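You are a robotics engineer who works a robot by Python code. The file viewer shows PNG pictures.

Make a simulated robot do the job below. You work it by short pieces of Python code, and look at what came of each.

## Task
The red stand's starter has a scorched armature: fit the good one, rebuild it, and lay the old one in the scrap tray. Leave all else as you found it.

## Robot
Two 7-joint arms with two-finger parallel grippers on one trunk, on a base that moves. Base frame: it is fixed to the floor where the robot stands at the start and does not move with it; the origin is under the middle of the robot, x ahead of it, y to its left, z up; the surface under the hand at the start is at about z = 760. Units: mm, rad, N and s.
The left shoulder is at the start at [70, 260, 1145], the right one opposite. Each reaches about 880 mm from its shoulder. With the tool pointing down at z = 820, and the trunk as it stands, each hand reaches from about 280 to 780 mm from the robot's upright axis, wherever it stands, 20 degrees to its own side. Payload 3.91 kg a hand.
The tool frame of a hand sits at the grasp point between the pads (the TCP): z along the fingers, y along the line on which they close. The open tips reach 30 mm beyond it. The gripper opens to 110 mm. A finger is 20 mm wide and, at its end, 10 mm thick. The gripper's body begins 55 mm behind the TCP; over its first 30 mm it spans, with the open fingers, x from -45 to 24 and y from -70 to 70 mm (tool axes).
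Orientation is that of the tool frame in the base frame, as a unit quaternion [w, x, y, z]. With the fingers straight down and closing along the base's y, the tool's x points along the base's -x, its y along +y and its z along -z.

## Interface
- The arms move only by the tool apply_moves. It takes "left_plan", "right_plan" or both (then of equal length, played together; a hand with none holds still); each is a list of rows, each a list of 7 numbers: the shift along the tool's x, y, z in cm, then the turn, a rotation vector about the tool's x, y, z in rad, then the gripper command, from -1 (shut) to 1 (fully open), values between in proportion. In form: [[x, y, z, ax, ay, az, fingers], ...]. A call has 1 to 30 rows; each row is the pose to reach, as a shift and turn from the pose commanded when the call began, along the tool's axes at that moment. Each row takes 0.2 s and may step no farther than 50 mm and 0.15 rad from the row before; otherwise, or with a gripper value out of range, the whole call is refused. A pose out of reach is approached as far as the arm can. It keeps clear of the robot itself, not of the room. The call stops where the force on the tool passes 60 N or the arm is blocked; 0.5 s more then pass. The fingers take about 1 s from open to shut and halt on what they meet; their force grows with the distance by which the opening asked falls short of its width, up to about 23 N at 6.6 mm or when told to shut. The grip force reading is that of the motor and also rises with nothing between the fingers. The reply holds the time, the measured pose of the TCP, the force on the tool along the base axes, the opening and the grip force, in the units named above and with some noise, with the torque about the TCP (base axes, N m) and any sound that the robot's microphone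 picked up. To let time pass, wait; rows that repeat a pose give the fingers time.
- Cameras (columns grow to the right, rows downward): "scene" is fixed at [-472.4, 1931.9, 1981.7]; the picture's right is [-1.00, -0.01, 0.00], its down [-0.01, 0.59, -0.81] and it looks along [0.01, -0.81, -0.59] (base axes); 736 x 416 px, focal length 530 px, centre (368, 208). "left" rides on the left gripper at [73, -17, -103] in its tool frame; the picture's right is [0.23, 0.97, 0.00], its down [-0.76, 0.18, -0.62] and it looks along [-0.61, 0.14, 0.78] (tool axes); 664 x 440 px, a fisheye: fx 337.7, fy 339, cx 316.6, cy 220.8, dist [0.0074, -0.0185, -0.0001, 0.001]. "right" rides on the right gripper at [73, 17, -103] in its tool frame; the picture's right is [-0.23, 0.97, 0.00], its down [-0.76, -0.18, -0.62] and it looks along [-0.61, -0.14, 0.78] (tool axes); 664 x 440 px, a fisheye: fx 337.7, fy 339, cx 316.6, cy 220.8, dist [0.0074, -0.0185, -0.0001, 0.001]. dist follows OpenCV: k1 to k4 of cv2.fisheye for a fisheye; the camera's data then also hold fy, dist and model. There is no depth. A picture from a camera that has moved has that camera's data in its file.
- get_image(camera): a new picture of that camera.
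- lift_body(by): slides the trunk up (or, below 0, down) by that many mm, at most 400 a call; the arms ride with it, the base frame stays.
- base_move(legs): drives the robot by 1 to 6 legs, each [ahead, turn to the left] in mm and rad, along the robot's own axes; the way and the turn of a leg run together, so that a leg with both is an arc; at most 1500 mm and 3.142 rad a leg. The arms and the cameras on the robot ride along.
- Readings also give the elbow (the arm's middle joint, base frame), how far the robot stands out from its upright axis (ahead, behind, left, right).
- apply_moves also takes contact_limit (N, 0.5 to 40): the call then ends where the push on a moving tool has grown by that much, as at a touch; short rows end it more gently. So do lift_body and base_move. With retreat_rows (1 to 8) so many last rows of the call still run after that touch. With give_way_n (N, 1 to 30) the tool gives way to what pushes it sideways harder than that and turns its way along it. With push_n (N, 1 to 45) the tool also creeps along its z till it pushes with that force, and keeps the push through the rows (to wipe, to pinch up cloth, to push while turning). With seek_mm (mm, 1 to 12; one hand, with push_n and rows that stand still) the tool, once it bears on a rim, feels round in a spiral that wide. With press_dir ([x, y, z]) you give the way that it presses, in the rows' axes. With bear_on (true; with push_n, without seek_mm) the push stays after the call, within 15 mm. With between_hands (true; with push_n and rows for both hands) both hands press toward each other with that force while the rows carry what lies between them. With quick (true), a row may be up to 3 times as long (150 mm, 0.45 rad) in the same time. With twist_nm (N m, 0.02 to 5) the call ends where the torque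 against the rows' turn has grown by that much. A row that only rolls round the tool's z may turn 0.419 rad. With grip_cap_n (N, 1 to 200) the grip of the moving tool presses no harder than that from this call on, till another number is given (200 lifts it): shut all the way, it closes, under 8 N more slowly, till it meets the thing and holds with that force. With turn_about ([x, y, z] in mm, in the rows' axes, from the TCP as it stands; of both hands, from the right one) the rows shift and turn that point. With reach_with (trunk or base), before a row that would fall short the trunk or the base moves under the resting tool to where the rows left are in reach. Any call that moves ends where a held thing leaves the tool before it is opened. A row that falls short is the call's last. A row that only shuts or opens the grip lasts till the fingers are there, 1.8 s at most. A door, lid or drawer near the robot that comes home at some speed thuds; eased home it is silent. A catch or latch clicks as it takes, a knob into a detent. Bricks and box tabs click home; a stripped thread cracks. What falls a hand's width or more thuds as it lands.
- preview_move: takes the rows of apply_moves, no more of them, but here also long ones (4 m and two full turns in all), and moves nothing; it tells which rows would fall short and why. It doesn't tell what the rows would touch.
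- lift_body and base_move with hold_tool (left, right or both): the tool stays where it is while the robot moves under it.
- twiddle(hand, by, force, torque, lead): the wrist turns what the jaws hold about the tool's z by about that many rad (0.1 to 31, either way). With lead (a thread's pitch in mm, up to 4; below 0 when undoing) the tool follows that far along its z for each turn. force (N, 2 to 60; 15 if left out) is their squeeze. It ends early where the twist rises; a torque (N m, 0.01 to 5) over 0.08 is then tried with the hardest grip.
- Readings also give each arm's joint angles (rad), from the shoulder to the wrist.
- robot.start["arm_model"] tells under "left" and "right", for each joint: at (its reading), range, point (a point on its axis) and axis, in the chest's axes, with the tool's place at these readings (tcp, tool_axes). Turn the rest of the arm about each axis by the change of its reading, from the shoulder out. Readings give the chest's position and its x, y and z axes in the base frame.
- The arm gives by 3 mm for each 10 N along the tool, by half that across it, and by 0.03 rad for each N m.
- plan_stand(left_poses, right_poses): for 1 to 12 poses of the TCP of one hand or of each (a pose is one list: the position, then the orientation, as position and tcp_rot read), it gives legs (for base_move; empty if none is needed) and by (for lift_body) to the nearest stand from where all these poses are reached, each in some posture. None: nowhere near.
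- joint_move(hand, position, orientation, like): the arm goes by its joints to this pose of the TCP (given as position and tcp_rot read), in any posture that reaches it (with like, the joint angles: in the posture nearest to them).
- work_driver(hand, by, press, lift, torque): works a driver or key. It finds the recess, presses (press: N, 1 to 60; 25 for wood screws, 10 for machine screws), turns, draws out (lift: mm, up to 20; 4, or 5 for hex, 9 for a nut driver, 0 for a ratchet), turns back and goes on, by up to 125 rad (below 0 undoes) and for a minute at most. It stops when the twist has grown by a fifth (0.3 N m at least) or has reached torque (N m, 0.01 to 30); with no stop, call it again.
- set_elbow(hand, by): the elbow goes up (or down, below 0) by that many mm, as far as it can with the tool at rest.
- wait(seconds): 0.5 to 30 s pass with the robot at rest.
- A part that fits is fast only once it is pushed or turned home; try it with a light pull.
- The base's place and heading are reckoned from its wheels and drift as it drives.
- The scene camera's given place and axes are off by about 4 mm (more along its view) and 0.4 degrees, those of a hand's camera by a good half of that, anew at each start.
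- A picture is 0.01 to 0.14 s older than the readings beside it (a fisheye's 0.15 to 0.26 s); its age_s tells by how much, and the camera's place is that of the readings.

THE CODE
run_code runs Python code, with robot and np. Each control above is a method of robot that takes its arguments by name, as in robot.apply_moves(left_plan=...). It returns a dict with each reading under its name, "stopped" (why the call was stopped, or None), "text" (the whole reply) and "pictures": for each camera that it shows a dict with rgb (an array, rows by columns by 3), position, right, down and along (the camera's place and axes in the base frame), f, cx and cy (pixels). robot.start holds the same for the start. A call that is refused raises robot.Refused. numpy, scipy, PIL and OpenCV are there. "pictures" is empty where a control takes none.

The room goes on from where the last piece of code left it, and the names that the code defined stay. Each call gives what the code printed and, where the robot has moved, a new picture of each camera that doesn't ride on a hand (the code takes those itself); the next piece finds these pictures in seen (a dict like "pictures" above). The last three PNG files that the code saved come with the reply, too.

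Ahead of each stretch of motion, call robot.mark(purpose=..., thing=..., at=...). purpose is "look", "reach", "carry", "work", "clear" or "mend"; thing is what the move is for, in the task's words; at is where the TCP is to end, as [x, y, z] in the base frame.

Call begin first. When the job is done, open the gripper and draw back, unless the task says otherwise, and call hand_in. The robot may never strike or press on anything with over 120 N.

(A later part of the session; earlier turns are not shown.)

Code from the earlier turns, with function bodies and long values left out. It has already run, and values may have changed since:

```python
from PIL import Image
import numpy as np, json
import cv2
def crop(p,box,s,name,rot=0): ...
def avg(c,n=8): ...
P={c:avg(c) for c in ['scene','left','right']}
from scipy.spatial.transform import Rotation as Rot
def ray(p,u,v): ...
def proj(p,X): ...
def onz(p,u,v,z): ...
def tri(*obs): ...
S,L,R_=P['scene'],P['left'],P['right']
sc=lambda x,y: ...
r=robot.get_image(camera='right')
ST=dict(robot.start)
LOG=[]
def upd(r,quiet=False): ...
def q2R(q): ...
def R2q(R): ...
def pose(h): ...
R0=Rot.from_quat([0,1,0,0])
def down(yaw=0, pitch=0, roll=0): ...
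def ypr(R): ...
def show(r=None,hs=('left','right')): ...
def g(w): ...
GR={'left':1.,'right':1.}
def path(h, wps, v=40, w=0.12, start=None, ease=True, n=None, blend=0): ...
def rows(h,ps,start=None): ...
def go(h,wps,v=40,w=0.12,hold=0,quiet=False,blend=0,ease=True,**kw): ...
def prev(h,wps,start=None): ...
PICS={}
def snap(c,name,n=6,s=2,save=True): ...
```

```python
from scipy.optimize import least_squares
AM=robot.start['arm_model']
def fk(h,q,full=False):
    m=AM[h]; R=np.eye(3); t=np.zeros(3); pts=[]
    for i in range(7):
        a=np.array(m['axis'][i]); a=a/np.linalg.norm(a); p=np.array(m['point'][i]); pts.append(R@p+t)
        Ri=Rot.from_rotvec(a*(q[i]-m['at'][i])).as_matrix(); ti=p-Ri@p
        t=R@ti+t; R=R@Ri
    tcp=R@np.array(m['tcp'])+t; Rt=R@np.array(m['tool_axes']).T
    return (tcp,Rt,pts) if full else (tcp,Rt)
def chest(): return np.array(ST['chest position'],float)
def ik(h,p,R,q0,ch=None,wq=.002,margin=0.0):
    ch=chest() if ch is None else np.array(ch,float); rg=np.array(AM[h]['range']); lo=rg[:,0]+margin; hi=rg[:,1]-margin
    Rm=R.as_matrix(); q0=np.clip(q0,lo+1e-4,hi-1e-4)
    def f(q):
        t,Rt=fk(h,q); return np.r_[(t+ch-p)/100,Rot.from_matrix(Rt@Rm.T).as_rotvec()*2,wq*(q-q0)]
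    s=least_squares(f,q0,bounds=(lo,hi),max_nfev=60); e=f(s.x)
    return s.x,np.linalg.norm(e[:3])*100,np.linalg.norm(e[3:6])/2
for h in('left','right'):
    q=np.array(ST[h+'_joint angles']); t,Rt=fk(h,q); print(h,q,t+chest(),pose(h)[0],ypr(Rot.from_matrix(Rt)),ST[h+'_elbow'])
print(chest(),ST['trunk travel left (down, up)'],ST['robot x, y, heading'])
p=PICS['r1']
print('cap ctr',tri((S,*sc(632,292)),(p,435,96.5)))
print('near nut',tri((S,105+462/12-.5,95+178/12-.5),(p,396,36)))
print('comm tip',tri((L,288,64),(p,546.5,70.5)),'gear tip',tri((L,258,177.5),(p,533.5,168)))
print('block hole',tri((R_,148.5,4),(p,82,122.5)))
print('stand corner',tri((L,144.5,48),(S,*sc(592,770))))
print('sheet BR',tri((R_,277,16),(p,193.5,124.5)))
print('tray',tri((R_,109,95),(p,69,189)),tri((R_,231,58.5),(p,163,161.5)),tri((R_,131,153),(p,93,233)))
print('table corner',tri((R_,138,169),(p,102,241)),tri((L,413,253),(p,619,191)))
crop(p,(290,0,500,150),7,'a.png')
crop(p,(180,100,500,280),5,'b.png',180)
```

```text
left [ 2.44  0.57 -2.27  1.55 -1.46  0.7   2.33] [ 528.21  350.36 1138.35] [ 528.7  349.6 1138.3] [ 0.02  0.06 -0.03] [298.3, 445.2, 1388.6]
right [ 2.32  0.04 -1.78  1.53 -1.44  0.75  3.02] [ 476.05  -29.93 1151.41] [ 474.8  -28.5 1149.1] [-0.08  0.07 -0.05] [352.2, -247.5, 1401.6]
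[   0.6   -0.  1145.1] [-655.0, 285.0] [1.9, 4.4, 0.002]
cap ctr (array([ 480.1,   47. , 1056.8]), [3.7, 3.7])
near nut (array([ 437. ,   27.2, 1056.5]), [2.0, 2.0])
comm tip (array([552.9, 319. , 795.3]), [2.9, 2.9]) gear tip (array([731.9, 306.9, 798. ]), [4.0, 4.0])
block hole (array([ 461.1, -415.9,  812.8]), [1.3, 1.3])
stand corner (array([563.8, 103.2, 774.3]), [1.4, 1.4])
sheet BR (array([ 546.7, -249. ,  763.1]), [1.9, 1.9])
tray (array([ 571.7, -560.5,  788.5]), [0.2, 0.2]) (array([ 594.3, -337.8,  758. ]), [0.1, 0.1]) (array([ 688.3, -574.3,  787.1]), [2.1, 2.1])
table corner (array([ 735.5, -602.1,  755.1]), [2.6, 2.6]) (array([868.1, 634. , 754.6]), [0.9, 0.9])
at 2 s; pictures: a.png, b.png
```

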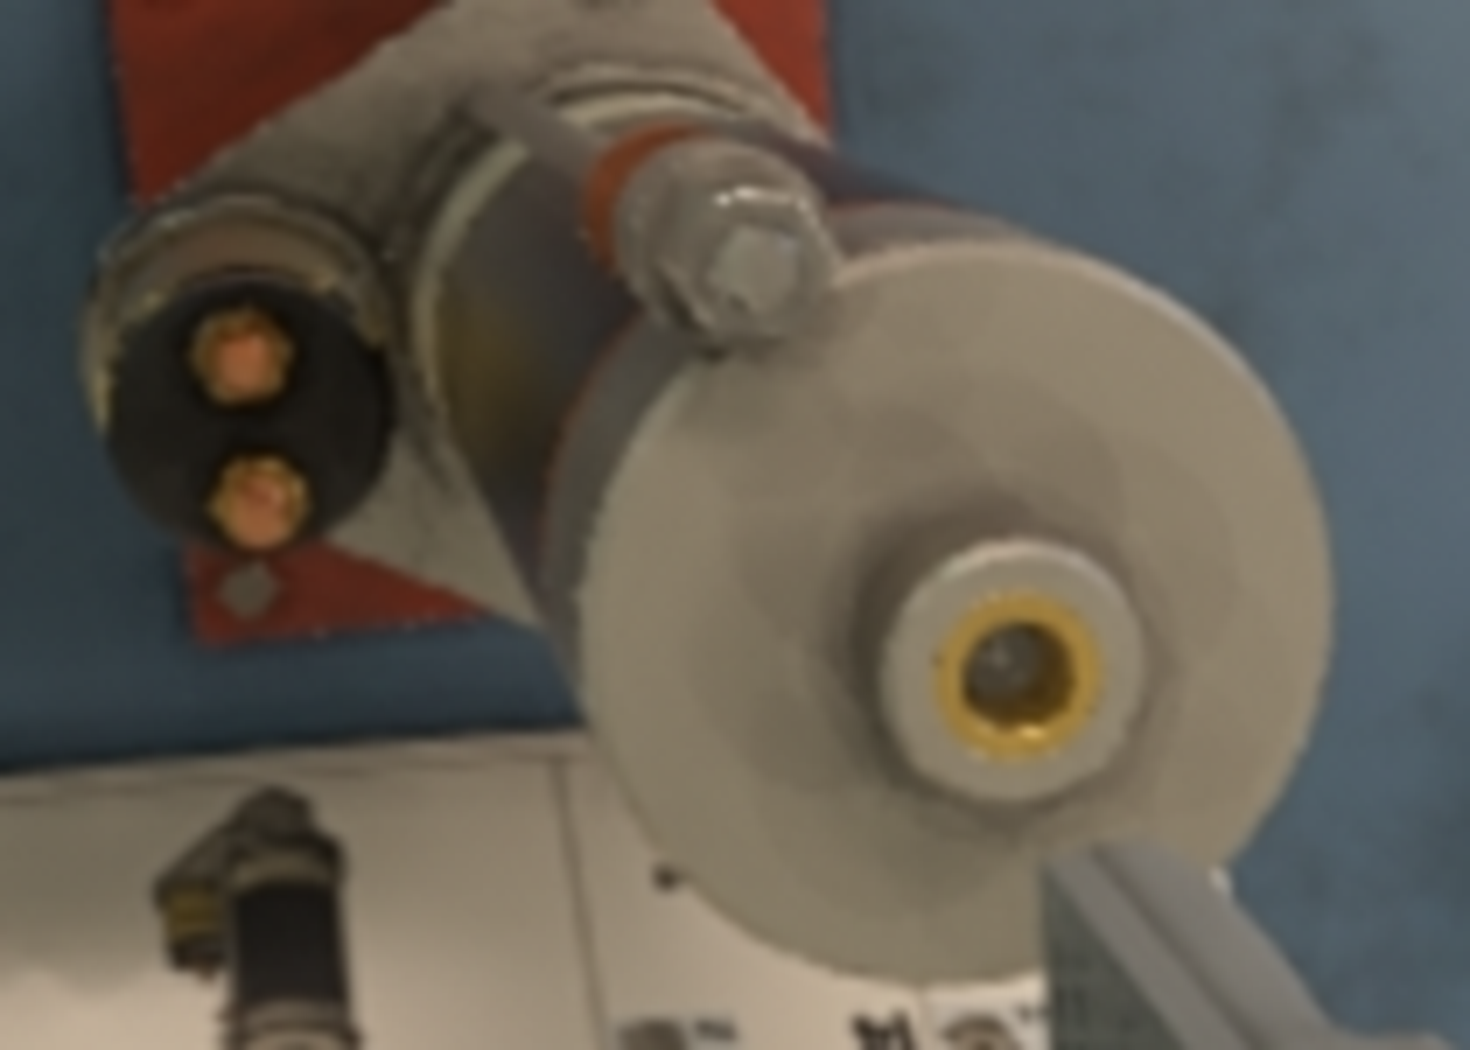

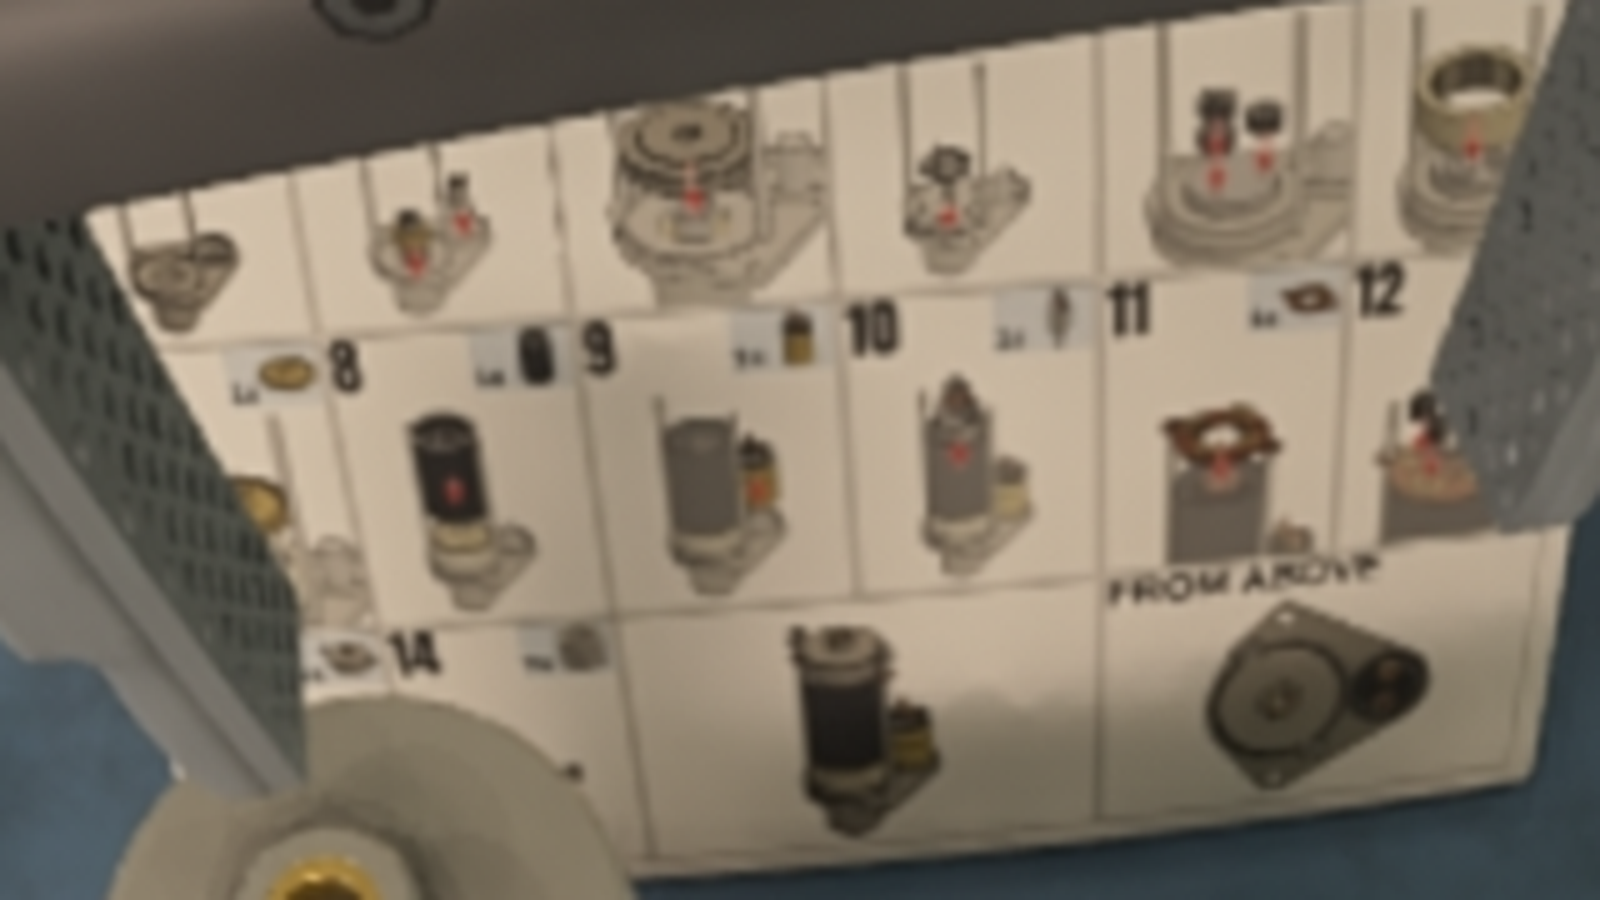

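```python
def best(h,p,R,ch,q0):
    rg=np.array(AM[h]['range']); res=None
    for m in (0.5,0.4,0.3,0.2,0.1,0.0):
        q,ep,er=ik(h,np.array(p,float),R,q0,ch,margin=m)
        if ep<1 and er<.01: return m,q
    return -1,q
qr=np.array(ST['right_joint angles']); ql=np.array(ST['left_joint angles'])
for cz in (1145,1250,1330,1400):
    print('chest',cz)
    for nm,p,y in [('nut1',(437,27,1075),90),('nut2',(523,70,1075),90),('high',(480,48,1260),90),('mid',(480,48,1130),45),('park',(420,-170,790),45),('park2',(400,-300,790),45),('tray',(640,-450,830),20),('block',(461,-416,960),20)]:
        m,q=best('right',p,down(y),(0,0,cz),qr); print('  R',nm,m,q)
    for nm,p,y in [('arm',(640,313,800),0),('mid',(480,48,1130),-45),('high',(480,48,1260),-45)]:
        m,q=best('left',p,down(y),(0,0,cz),ql); print('  L',nm,m,q)
```

```text
chest 1145
  R nut1 0.3 [ 2.34 -0.07 -1.93  1.73 -1.01  0.69  1.86]
  R nut2 0.1 [ 2.27 -0.28 -2.11  1.22 -1.08  0.88  1.54]
  R high 0.1 [ 2.72 -0.29 -2.41  1.19 -0.57  1.42  1.78]
  R mid 0.2 [ 2.37 -0.17 -1.96  1.38 -1.18  0.88  2.36]
  R park 0.4 [ 1.71  0.36 -2.17  2.09 -1.03 -0.14  2.44]
  R park2 0.3 [ 1.73  0.75 -2.22  2.19 -1.06 -0.2   2.14]
  R tray 0.3 [ 1.69  0.55 -2.27  0.89 -1.12  0.47  1.64]
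  R block 0.2 [ 2.25  0.93 -2.32  1.97 -1.27  0.29  2.15]
  L arm 0.3 [ 1.68  0.39 -2.27  1.11 -1.01  0.37  2.36]
  L mid 0.4 [ 2.44  0.06 -2.05  1.66 -1.07  0.83  2.39]
  L high 0.2 [ 2.69 -0.1  -2.28  1.33 -1.15  1.26  2.06]
chest 1250
  R nut1 0.3 [ 2.13 -0.1  -1.99  1.8  -0.98  0.44  1.91]
  R nut2 0.1 [ 2.1  -0.28 -2.16  1.33 -0.95  0.65  1.66]
  R high 0.2 [ 2.47 -0.2  -2.07  1.37 -1.06  1.    1.6 ]
  R mid 0.2 [ 2.16 -0.15 -1.94  1.53 -1.13  0.6   2.49]
  R park 0.4 [ 1.44  0.35 -2.17  1.87 -0.98 -0.29  2.25]
  R park2 0.4 [ 1.43  0.72 -2.17  1.97 -0.95 -0.35  1.95]
  R tray 0.4 [ 1.42  0.45 -2.17  0.59 -1.05  0.45  1.52]
  R block 0.3 [ 1.95  0.96 -2.27  1.93 -1.15  0.08  2.13]
  L arm 0.4 [ 1.42  0.32 -2.17  0.82 -0.98  0.31  2.21]
  L mid 0.4 [ 2.24  0.08 -2.05  1.79 -1.02  0.56  2.5 ]
  L high 0.4 [ 2.49  0.05 -2.08  1.62 -1.07  0.9   2.35]
chest 1330
  R nut1 0.3 [ 1.88 -0.1  -1.94  1.76 -1.12  0.23  1.86]
  R nut2 0.1 [ 1.94 -0.29 -2.2   1.32 -0.92  0.51  1.67]
  R high 0.2 [ 2.3  -0.16 -1.99  1.5  -1.07  0.76  1.7 ]
  R mid 0.2 [ 2.01 -0.16 -1.99  1.56 -1.08  0.44  2.53]
  R park 0.5 [ 1.21  0.35 -2.07  1.63 -0.96 -0.38  2.03]
  R park2 0.5 [ 1.19  0.69 -2.07  1.74 -0.87 -0.4   1.76]
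  R tray 0.0 [ 1.21  0.29 -2.57  0.26 -0.66  0.81  1.8 ]
  R block 0.4 [ 1.69  0.96 -2.17  1.83 -1.07 -0.06  2.06]
  L arm 0.2 [ 1.21  0.14 -2.37  0.38 -0.81  0.55  2.19]
  L mid 0.4 [ 2.08  0.06 -2.1   1.82 -0.97  0.38  2.53]
  L high 0.4 [ 2.33  0.08 -2.03  1.74 -1.05  0.68  2.45]
chest 1400
  R nut1 0.3 [ 1.68 -0.1  -1.95  1.69 -1.17  0.06  1.79]
  R nut2 0.1 [ 1.75 -0.3  -2.19  1.23 -0.97  0.38  1.59]
  R high 0.2 [ 2.2  -0.17 -2.06  1.57 -0.96  0.61  1.78]
  R mid 0.2 [ 1.88 -0.19 -2.06  1.54 -1.03  0.32  2.53]
  R park 0.5 [ 1.06  0.31 -2.07  1.39 -0.85 -0.37  1.86]
  R park2 0.5 [ 1.04  0.62 -2.07  1.51 -0.73 -0.38  1.62]
  R tray -1 [ 1.08  0.28 -2.57  0.21 -0.47  0.72  1.92]
  R block 0.4 [ 1.51  0.9  -2.17  1.7  -0.94 -0.11  1.99]
  L arm -1 [ 1.05  0.09 -2.57  0.23 -0.53  0.63  2.4 ]
  L mid 0.4 [ 1.94  0.03 -2.16  1.8  -0.94  0.24  2.52]
  L high 0.4 [ 2.2   0.07 -2.06  1.81 -1.    0.51  2.51]
at 2 s; pictures: none, as the robot has not moved
```

```python
robot.mark(purpose='reach',thing='near nut of the starter',at=[437,27,1115])
upd(robot.lift_body(by=100,hold_tool='both'))
print(ST['right_joint angles'],ST['left_joint angles'],chest())
pr=prev('right',[((437,27,1115),down(70))])
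```

```text
t 2.7 stopped: None
l [ 528.5  349.6 1138. ] ypr [-0.11 -0.    0.  ] F [-0.4, 0.4, -0.1] T [-0.01, 0.01, -0.02] w 110.0 gf 0.0
r [ 476.2  -30.  1152.7] ypr [ 0. -0.  0.] F [-0.3, 0.6, -1.2] T [0.0, 0.02, 0.03] w 109.9 gf 0.1
  | right hand out of reach, approached as far as the arm can: row 1
[2.304, 0.045, -1.766, 1.525, -1.456, 0.738, 3.019] [2.44, 0.572, -2.271, 1.56, -1.45, 0.7, 2.342] [   0.9    1.  1147.1]
every row is in reach
at 3 s; pictures: scene
```

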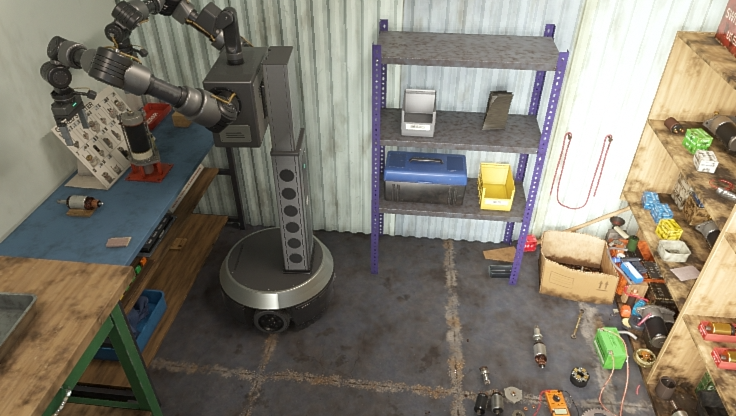

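```python
go('right',[((437,27,1120),down(70),g(34))])
print(ST['right_joint angles'])
upd(robot.lift_body(by=100,hold_tool='both'))
print(ST['right_joint angles'],ST['left_joint angles'],chest())
p=snap('right','r2')
```

```text
t 5.3 stopped: None
r [ 437.7   27.9 1119.3] ypr [70.21 -0.44  0.17] F [-0.1, -0.4, 0.6] T [-0.03, -0.02, 0.0] w 34.0 gf 0.0
  | right joints allow a turn about the tool's z of: [0.873, -5.585]
[2.424, -0.075, -1.943, 1.669, -1.026, 0.81, 2.154]
t 7.5 stopped: None
l [ 526.7  350.9 1137.4] ypr [-0.11 -0.11 -0.  ] F [-0.7, 0.9, -0.1] T [0.0, -0.02, 0.02] w 110.0 gf 0.1
r [ 437.7   27.3 1118. ] ypr [70.05 -0.35  0.1 ] F [-0.3, -0.4, 0.3] T [0.01, 0.01, 0.01] w 34.0 gf 0.0
[2.239, -0.094, -1.986, 1.78, -0.956, 0.56, 2.258] [2.274, 0.67, -2.241, 1.73, -1.299, 0.497, 2.515] [  -0.4    0.  1249.5]
at 7 s; pictures: scene, r2.png
```

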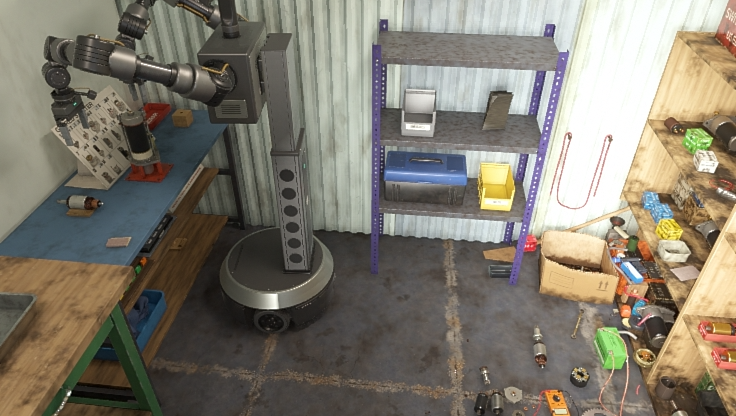

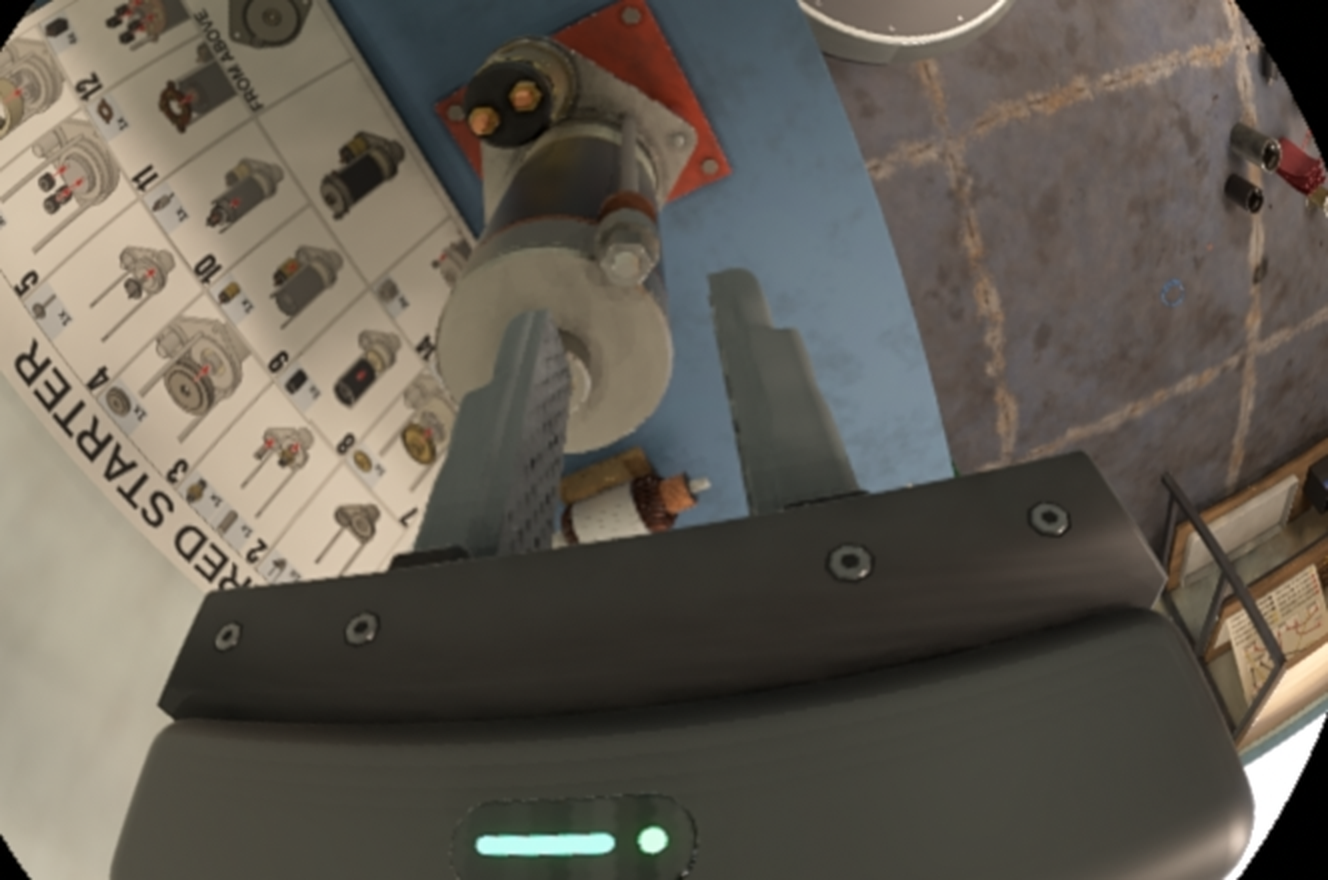

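```python
def zoom(p,box,s,name,marks=(),grid=10,gain=1.0,lines=()):
    from PIL import ImageDraw
    a=p['rgb'].astype(float)
    if gain!=1: a=255*(a/255)**(1/gain)
    im=Image.fromarray(a.astype(np.uint8)).crop(box); im=im.resize((im.width*s,im.height*s),Image.BICUBIC); d=ImageDraw.Draw(im)
    T=lambda u,v:((u-box[0]+.5)*s,(v-box[1]+.5)*s)
    if grid:
        for u in range(-(-box[0]//grid)*grid,box[2],grid):
            x,_=T(u,0); d.line([(x,0),(x,8)],fill='yellow'); d.text((x+2,8),str(u),fill='yellow')
        for v in range(-(-box[1]//grid)*grid,box[3],grid):
            _,y=T(0,v); d.line([(0,y),(8,y)],fill='yellow'); d.text((10,y-5),str(v),fill='yellow')
    for m in marks:
        x,y=T(*proj(p,m)); d.line([(x-5,y),(x+5,y)],fill='cyan'); d.line([(x,y-5),(x,y+5)],fill='cyan')
    for ln in lines:
        for uv in proj(p,np.array(ln)):
            x,y=T(*uv); d.ellipse([x-1,y-1,x+1,y+1],fill='lime')
    im.save(name); return im
def circ(c,r,n=48): t=np.linspace(0,2*np.pi,n,endpoint=False); return np.array(c)+np.c_[r*np.cos(t),r*np.sin(t),0*t]
zoom(PICS['r2'],(280,85,350,160),14,'a.png')
zoom(PICS['r1'],(360,0,430,70),14,'b.png')
zoom(PICS['r2'],(205,0,405,240),5,'c.png')
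```

```text
at 7 s; pictures: a.png, b.png, c.png
```

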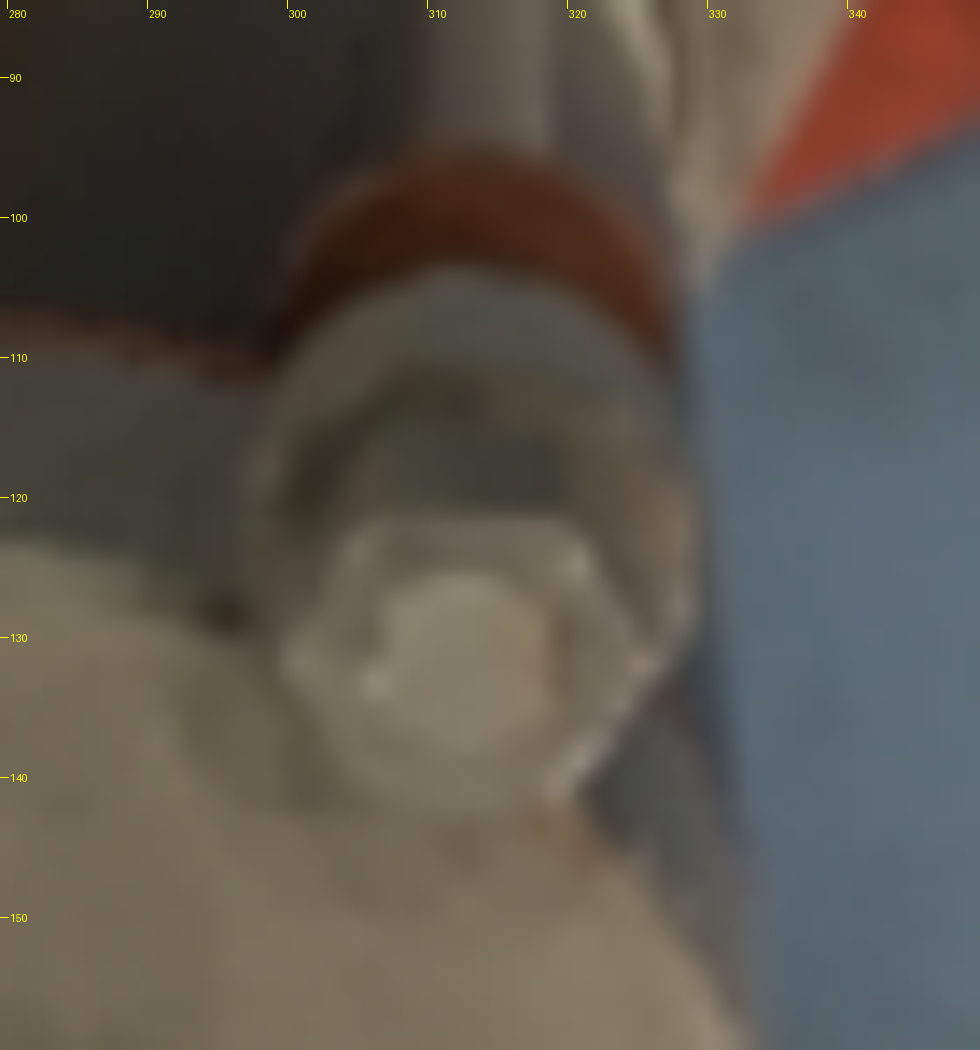

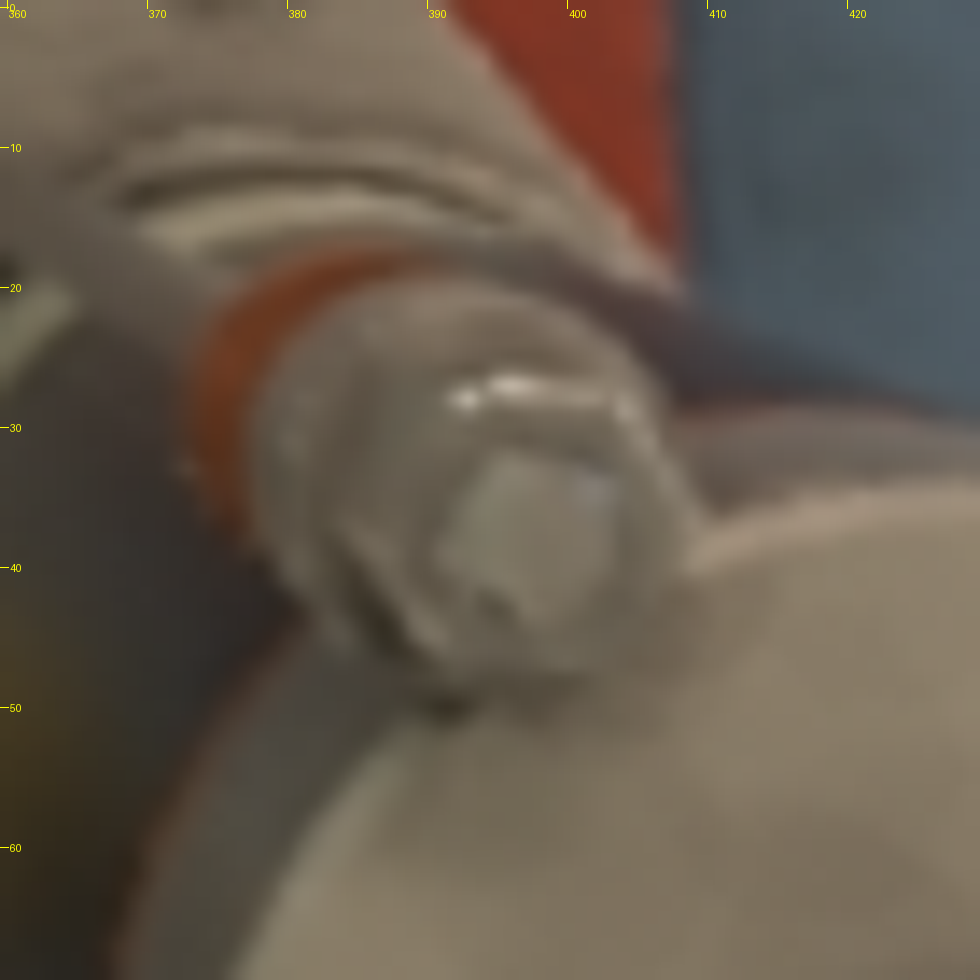

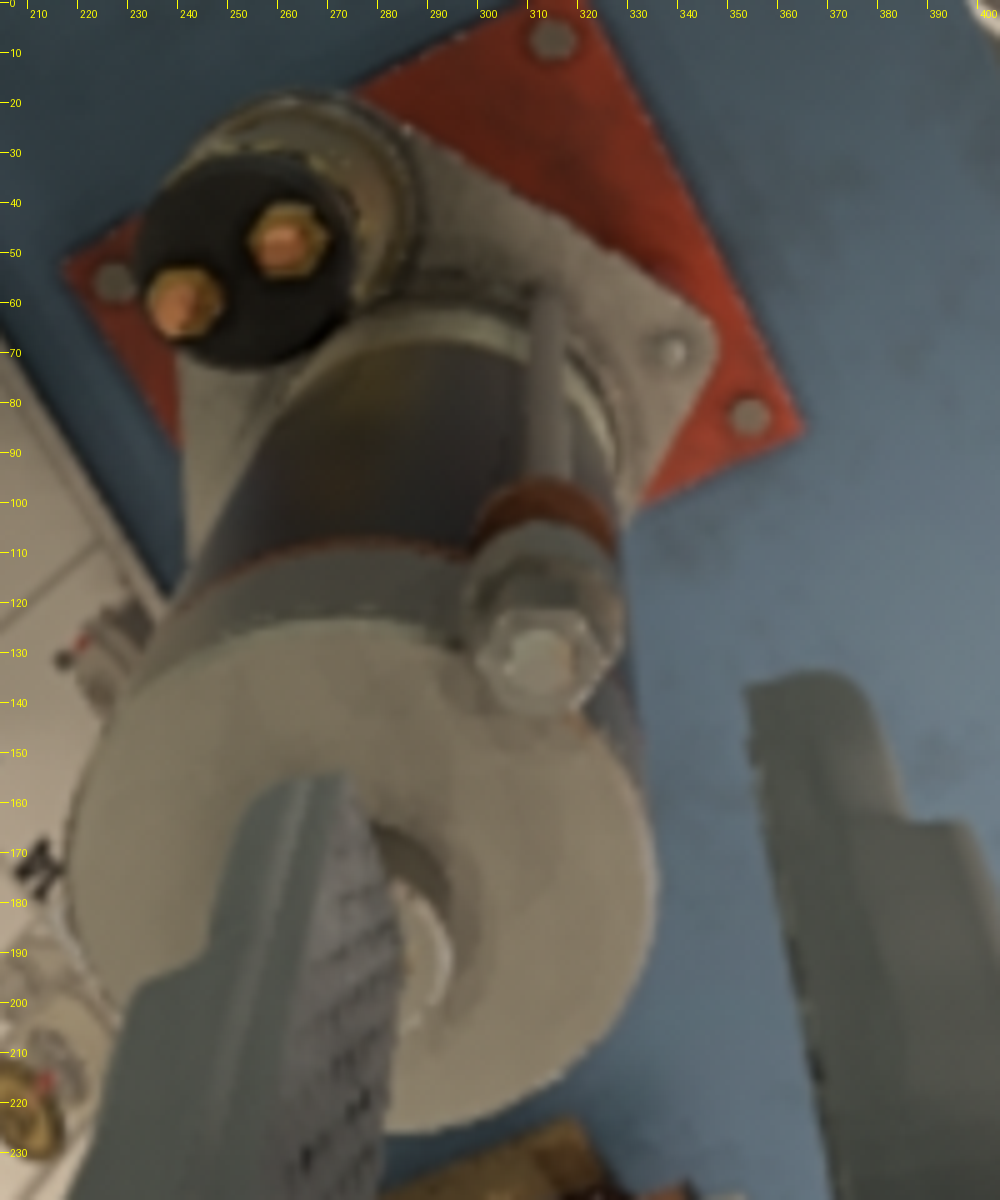

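```python
R_['tcp']=(np.array(robot.start['right_position']),q2R(robot.start['right_tcp_rot'])); L['tcp']=(np.array(robot.start['left_position']),q2R(robot.start['left_tcp_rot']))
PICS['r0']=R_; PICS['l0']=L; S['tcp']=None; PICS['s0']=S
for n in ('r0','r1','r2','l0'):
    p=PICS[n]; t,R=p['tcp']; print(n,R.inv().apply(p['position']-t),R.inv().apply(p['right']).round(4).tolist(),R.inv().apply(p['along']).round(4).tolist())
def rect(p,O,ex,ey,W,H,res):
    xs,ys=np.meshgrid(np.arange(int(W/res))*res,np.arange(int(H/res))*res)
    X=np.array(O)+xs[...,None]*np.array(ex)+ys[...,None]*np.array(ey); uv=proj(p,X).astype(np.float32)
    return cv2.remap(p['rgb'],uv[...,0],uv[...,1],cv2.INTER_CUBIC),uv
TLs=np.array([752.3,145.4,1030.2]);TRs=np.array([696.3,-266.6,1026.1]);BRs=np.array([546.7,-249,763.1]);BLs=np.array([603,168,764.])
ex=BRs-BLs; Ws=np.linalg.norm(ex); ex/=Ws; ey=(BRs+BLs-TLs-TRs)/2; ey-=ex*(ey@ex); Hs=np.linalg.norm(ey); ey/=Hs; Os=BLs-ey*Hs
ims=[rect(PICS[n],Os,ex,ey,Ws,Hs,.55)[0] for n in('r0','r1','r2','l0')]
Image.fromarray(np.vstack([np.hstack(ims[:2]),np.hstack(ims[2:])])).save('a.png')
p1,p2=PICS['r1'],PICS['r2']
print(tri((p1,397.3,37.8),(p2,312.5,131.8)),tri((p1,324.2,50.5),(p2,261,49)),tri((p1,326.8,71.5),(p2,240.3,61.5)),tri((p1,324.8,84.3),(p2,227.3,56)))
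```

```text
r0 [  74.7   19.4 -103.3] [-0.2258, 0.9742, 0.0] [-0.6078, -0.1409, 0.7815]
r1 [  72.62   16.14 -105.38] [-0.2268, 0.974, -0.0001] [-0.6049, -0.1408, 0.7837]
r2 [  72.1    18.6  -102.83] [-0.2291, 0.9734, -0.0008] [-0.6069, -0.1422, 0.7819]
l0 [  73.97  -15.75 -102.2 ] [0.2304, 0.973, 0.0019] [-0.6076, 0.1423, 0.7813]
(array([ 439.3,   29.6, 1042.2]), [0.5, 0.5]) (array([460.8, -19.4, 920.4]), [1.5, 1.5]) (array([480.5, -21.6, 927.8]), [1.5, 1.5]) (array([536. , -32.7, 770.7]), [1.3, 1.3])
at 7 s; pictures: a.png
```

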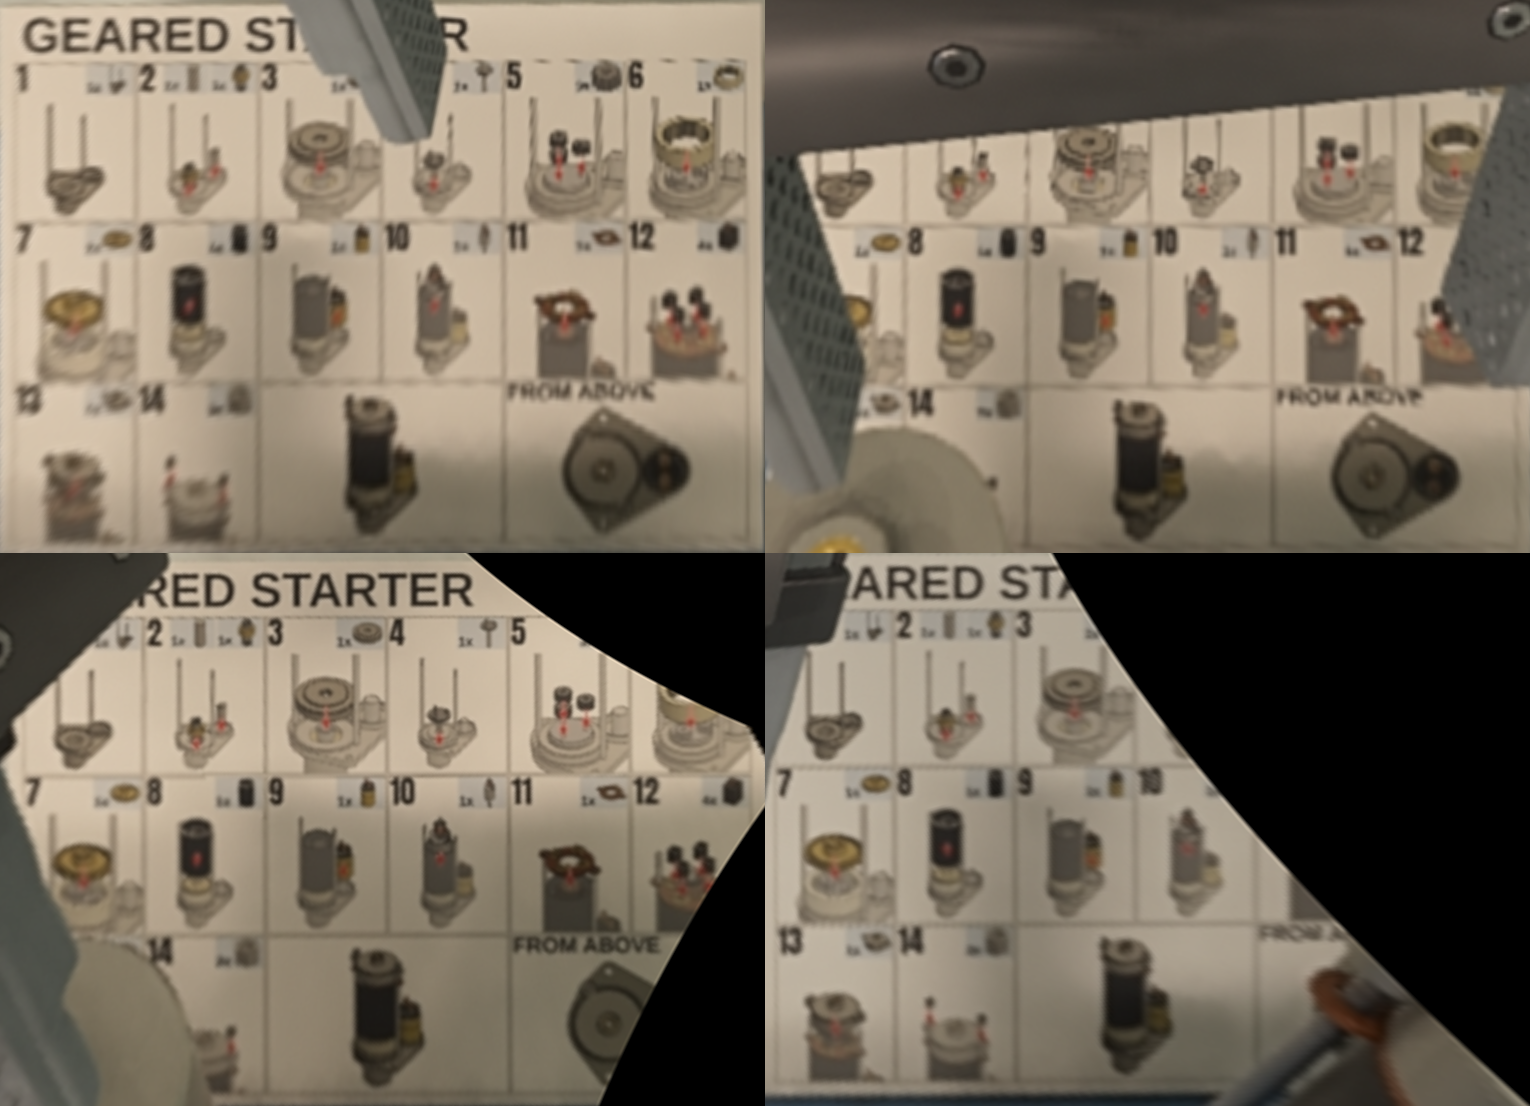

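```python
t,R=pose('right')
for i in range(6):
    r=robot.get_image(camera='right'); p=r['pictures']['right']; print(p['position'],p['along'].round(4).tolist(),r['taken'])
for l in LOG: print(l['time'],l['right_position'],l['right_tcp_rot'],l['left_position'],l['left_tcp_rot'],l['chest position'],l['robot x, y, heading'])
print(robot.get_image(camera='left')['pictures']['left']['position'])
```

```text
[ 396.   -33.6 1221.3] [0.3378, 0.518, -0.7858] 
[ 396.   -33.6 1221.3] [0.3378, 0.518, -0.7858] 
[ 396.   -33.6 1221.3] [0.3378, 0.518, -0.7858] 
[ 396.   -33.6 1221.3] [0.3378, 0.518, -0.7858] 
[ 396.   -33.6 1221.3] [0.3378, 0.518, -0.7858] 
[ 396.   -33.6 1221.3] [0.3378, 0.518, -0.7858] 
1.9 [474.8, -28.5, 1149.1] [0.001, 0.001, 1.0, -0.001] [528.7, 349.6, 1138.3] [0.0, 0.001, 1.0, 0.0] [0.6, -0.0, 1145.1] [1.9, 4.4, 0.002]
2.7 [476.2, -30.0, 1152.7] [0.0, 0.0, 1.0, 0.0] [528.5, 349.6, 1138.0] [0.0, 0.001, 1.0, 0.0] [0.9, 1.0, 1147.1] [1.9, 4.4, 0.002]
5.3 [437.7, 27.9, 1119.3] [-0.004, -0.575, 0.818, -0.001] [528.5, 349.9, 1138.3] [0.0, 0.001, 1.0, 0.0] [-1.1, 2.0, 1149.8] [1.9, 4.4, 0.002]
7.5 [437.7, 27.3, 1118.0] [-0.003, -0.574, 0.819, -0.001] [526.7, 350.9, 1137.4] [-0.001, 0.001, 1.0, 0.0] [-0.4, 0.0, 1249.5] [1.9, 4.4, 0.002]
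[ 454.1  334.3 1240.2]
at 7 s; pictures: none, as the robot has not moved
```

```python
def camR(p): return np.array([p['right'],p['down'],p['along']]).T
MN={}
for h,sg in(('right',1),('left',-1)):
    az=np.arctan2(17,73)*sg; el=np.radians(38.6)
    rt=np.array([-np.sin(az),np.cos(az),0]); al=np.array([-np.cos(az)*np.sin(el),-np.sin(az)*np.sin(el),np.cos(el)])
    MN[h]=(np.array([73,17*sg,-103.]),np.array([rt,np.cross(al,rt),al]).T)
def toolof(p,h):
    R=Rot.from_matrix(camR(p)@MN[h][1].T); return p['position']-R.apply(MN[h][0]),R
for n,h in(('r0','right'),('r1','right'),('r2','right'),('l0','left')):
    t,R=toolof(PICS[n],h); print(n,t,ypr(R),PICS[n]['tcp'][0],ypr(PICS[n]['tcp'][1]))
def match_plane(names,O,ex,ey,W,H,res,half=18,srch=14,step=30,thr=.88):
    rs=[rect(PICS[n],O,ex,ey,W,H,res) for n in names]; gs=[cv2.GaussianBlur(cv2.cvtColor(r[0],cv2.COLOR_RGB2GRAY).astype(np.float32),(0,0),1.5) for r in rs]
    gs=[x-cv2.GaussianBlur(x,(0,0),10) for x in gs]
    cs=cv2.goodFeaturesToTrack(gs[0],200,.03,step,blockSize=15).reshape(-1,2).astype(int); out=[]; m=half+srch
    for x,y in cs:
        if x<m or y<m or x>=gs[0].shape[1]-m or y>=gs[0].shape[0]-m: continue
        T=gs[0][y-half:y+half+1,x-half:x+half+1]; ob=[(names[0],*rs[0][1][y,x])]
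        for n,gi in list(zip(names,gs))[1:]:
            c=cv2.matchTemplate(gi[y-m:y+m+1,x-m:x+m+1],T,cv2.TM_CCOEFF_NORMED); j,i=np.unravel_index(c.argmax(),c.shape)
            if c.max()<thr or min(i,j)<1 or max(i,j)>=2*srch: continue
            dx=.5*(c[j,i-1]-c[j,i+1])/(c[j,i-1]-2*c[j,i]+c[j,i+1]); dy=.5*(c[j-1,i]-c[j+1,i])/(c[j-1,i]-2*c[j,i]+c[j+1,i])
            X=np.array(O)+(x+i-srch+dx)*res*np.array(ex)+(y+j-srch+dy)*res*np.array(ey); ob.append((n,*proj(PICS[n],X)))
        if len(ob)>1: out.append(ob)
    return out
TR=match_plane(['r0','r1','r2','l0'],Os,ex,ey,Ws,Hs,.55); print(len(TR),[sum(any(o[0]==n for o in t) for t in TR) for n in('r1','r2','l0')])
zoom(PICS['r2'],(230,120,420,290),7,'a.png',gain=1.3)
zoom(PICS['r0'],(150,150,240,240),10,'b.png',gain=1.3)
zoom(PICS['r0'],(420,105,510,195),10,'c.png',gain=1.3)
```

```text
r0 [ 599.72 -198.93 1194.4 ] [ 0.06  0.   -0.  ] [ 601.4 -201.4 1194.1] [ 0. -0.  0.]
r1 [ 474.83  -29.26 1151.22] [-0.11 -0.08 -0.07] [ 474.8  -28.5 1149.1] [-0.11  0.11 -0.11]
r2 [ 436.54   28.59 1117.78] [69.91 -0.37  0.16] [ 437.7   27.3 1118. ] [70.05 -0.35  0.1 ]
l0 [ 527.44  350.94 1137.72] [ 0.1   0.04 -0.1 ] [ 528.4  349.6 1138.5] [-0.11 -0.    0.  ]
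75 [51, 64, 48]
at 7 s; pictures: a.png, b.png, c.png
```

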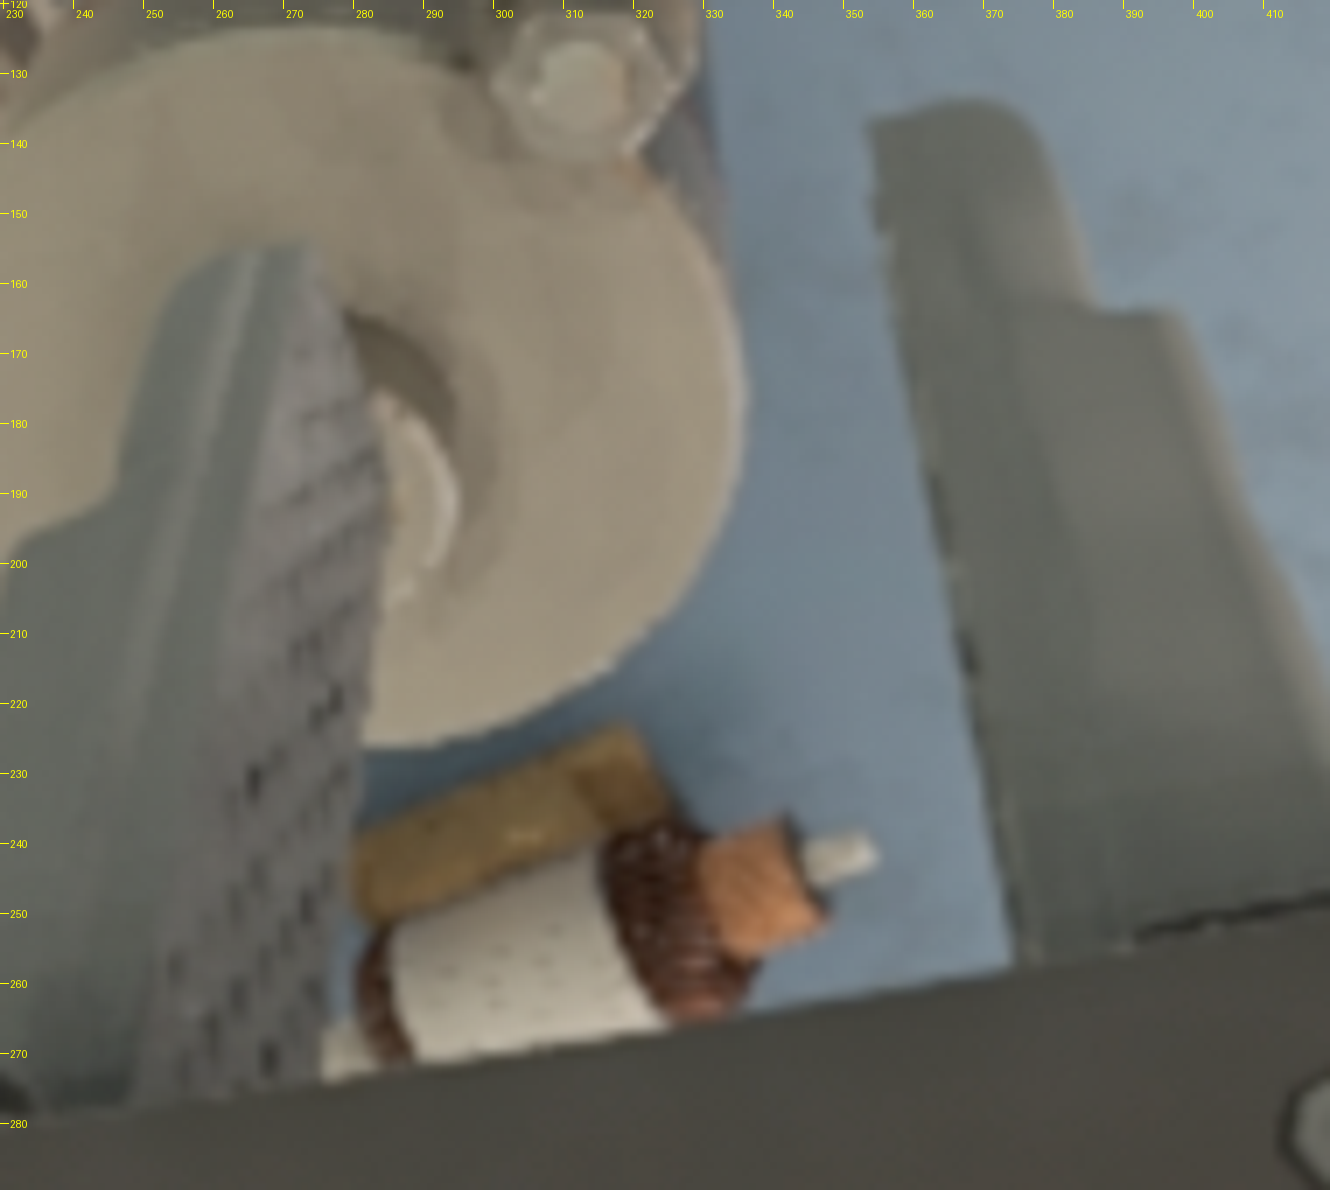

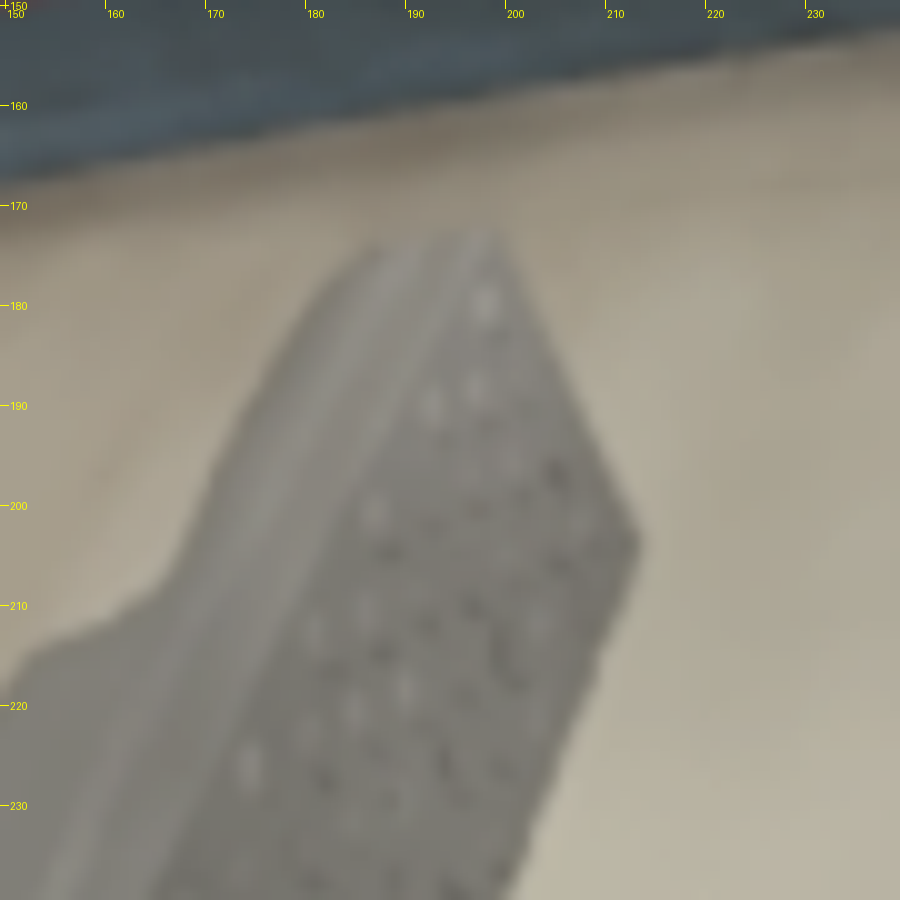

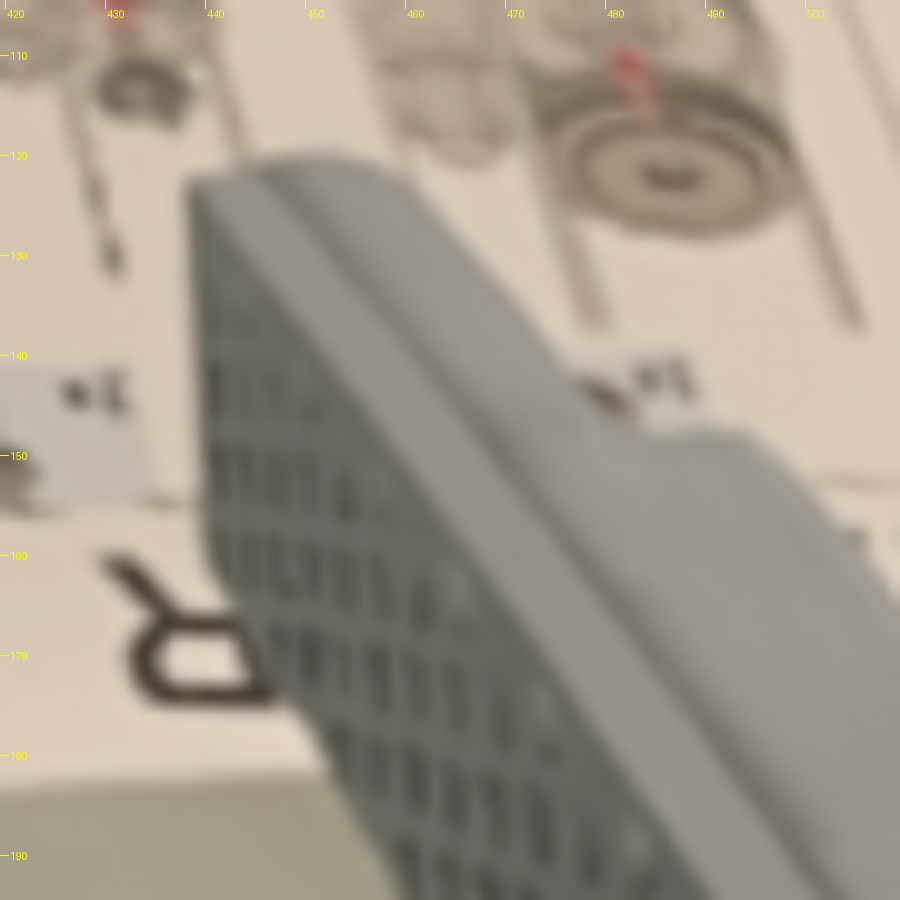

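```python
CAL={'right':np.zeros(6),'left':np.zeros(6)}
def hand_of(n): return 'right' if n[0]=='r' else 'left'
def mkcam(base,t,R,h,d):
    p=dict(base); Rm=R.as_matrix(); p['position']=t+Rm@(MN[h][0]+d[:3]); C=Rm@Rot.from_rotvec(d[3:]).as_matrix()@MN[h][1]
    p['right'],p['down'],p['along']=C.T; return p
def cam(n,d=None,e=None):
    h=hand_of(n); t,R=toolof(PICS[n],h)
    if e is not None: t=t+e[:3]; R=Rot.from_rotvec(e[3:])*R
    return mkcam(PICS[n],t,R,h,CAL[h] if d is None else d)
FING={'right':[((10,-55,30),199.5,172.3),((-10,-55,30),213.8,203.5),((10,55,30),438.2,122.3),((-10,55,30),440,160),((10,-17,30),274,154.3),((-10,-17,30),285,189),((10,17,30),353,136.8)],'left':[]}
c0=mkcam(R_,np.zeros(3),Rot.identity(),'right',np.zeros(6))
for X,u,v in FING['right']: print(X,proj(c0,X),u,v)
zoom(PICS['l0'],(150,115,240,205),10,'b.png',gain=1.3)
zoom(PICS['l0'],(400,160,490,250),10,'c.png',gain=1.3)
```

```text
(10, -55, 30) [198.68 173.61] 199.5 172.3
(-10, -55, 30) [214.56 206.75] 213.8 203.5
(10, 55, 30) [434.61 124.37] 438.2 122.3
(-10, 55, 30) [436.64 163.53] 440 160
(10, -17, 30) [274.12 155.12] 274 154.3
(-10, -17, 30) [286.44 191.62] 285 189
(10, 17, 30) [349.77 139.17] 353 136.8
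at 7 s; pictures: b.png, c.png
```

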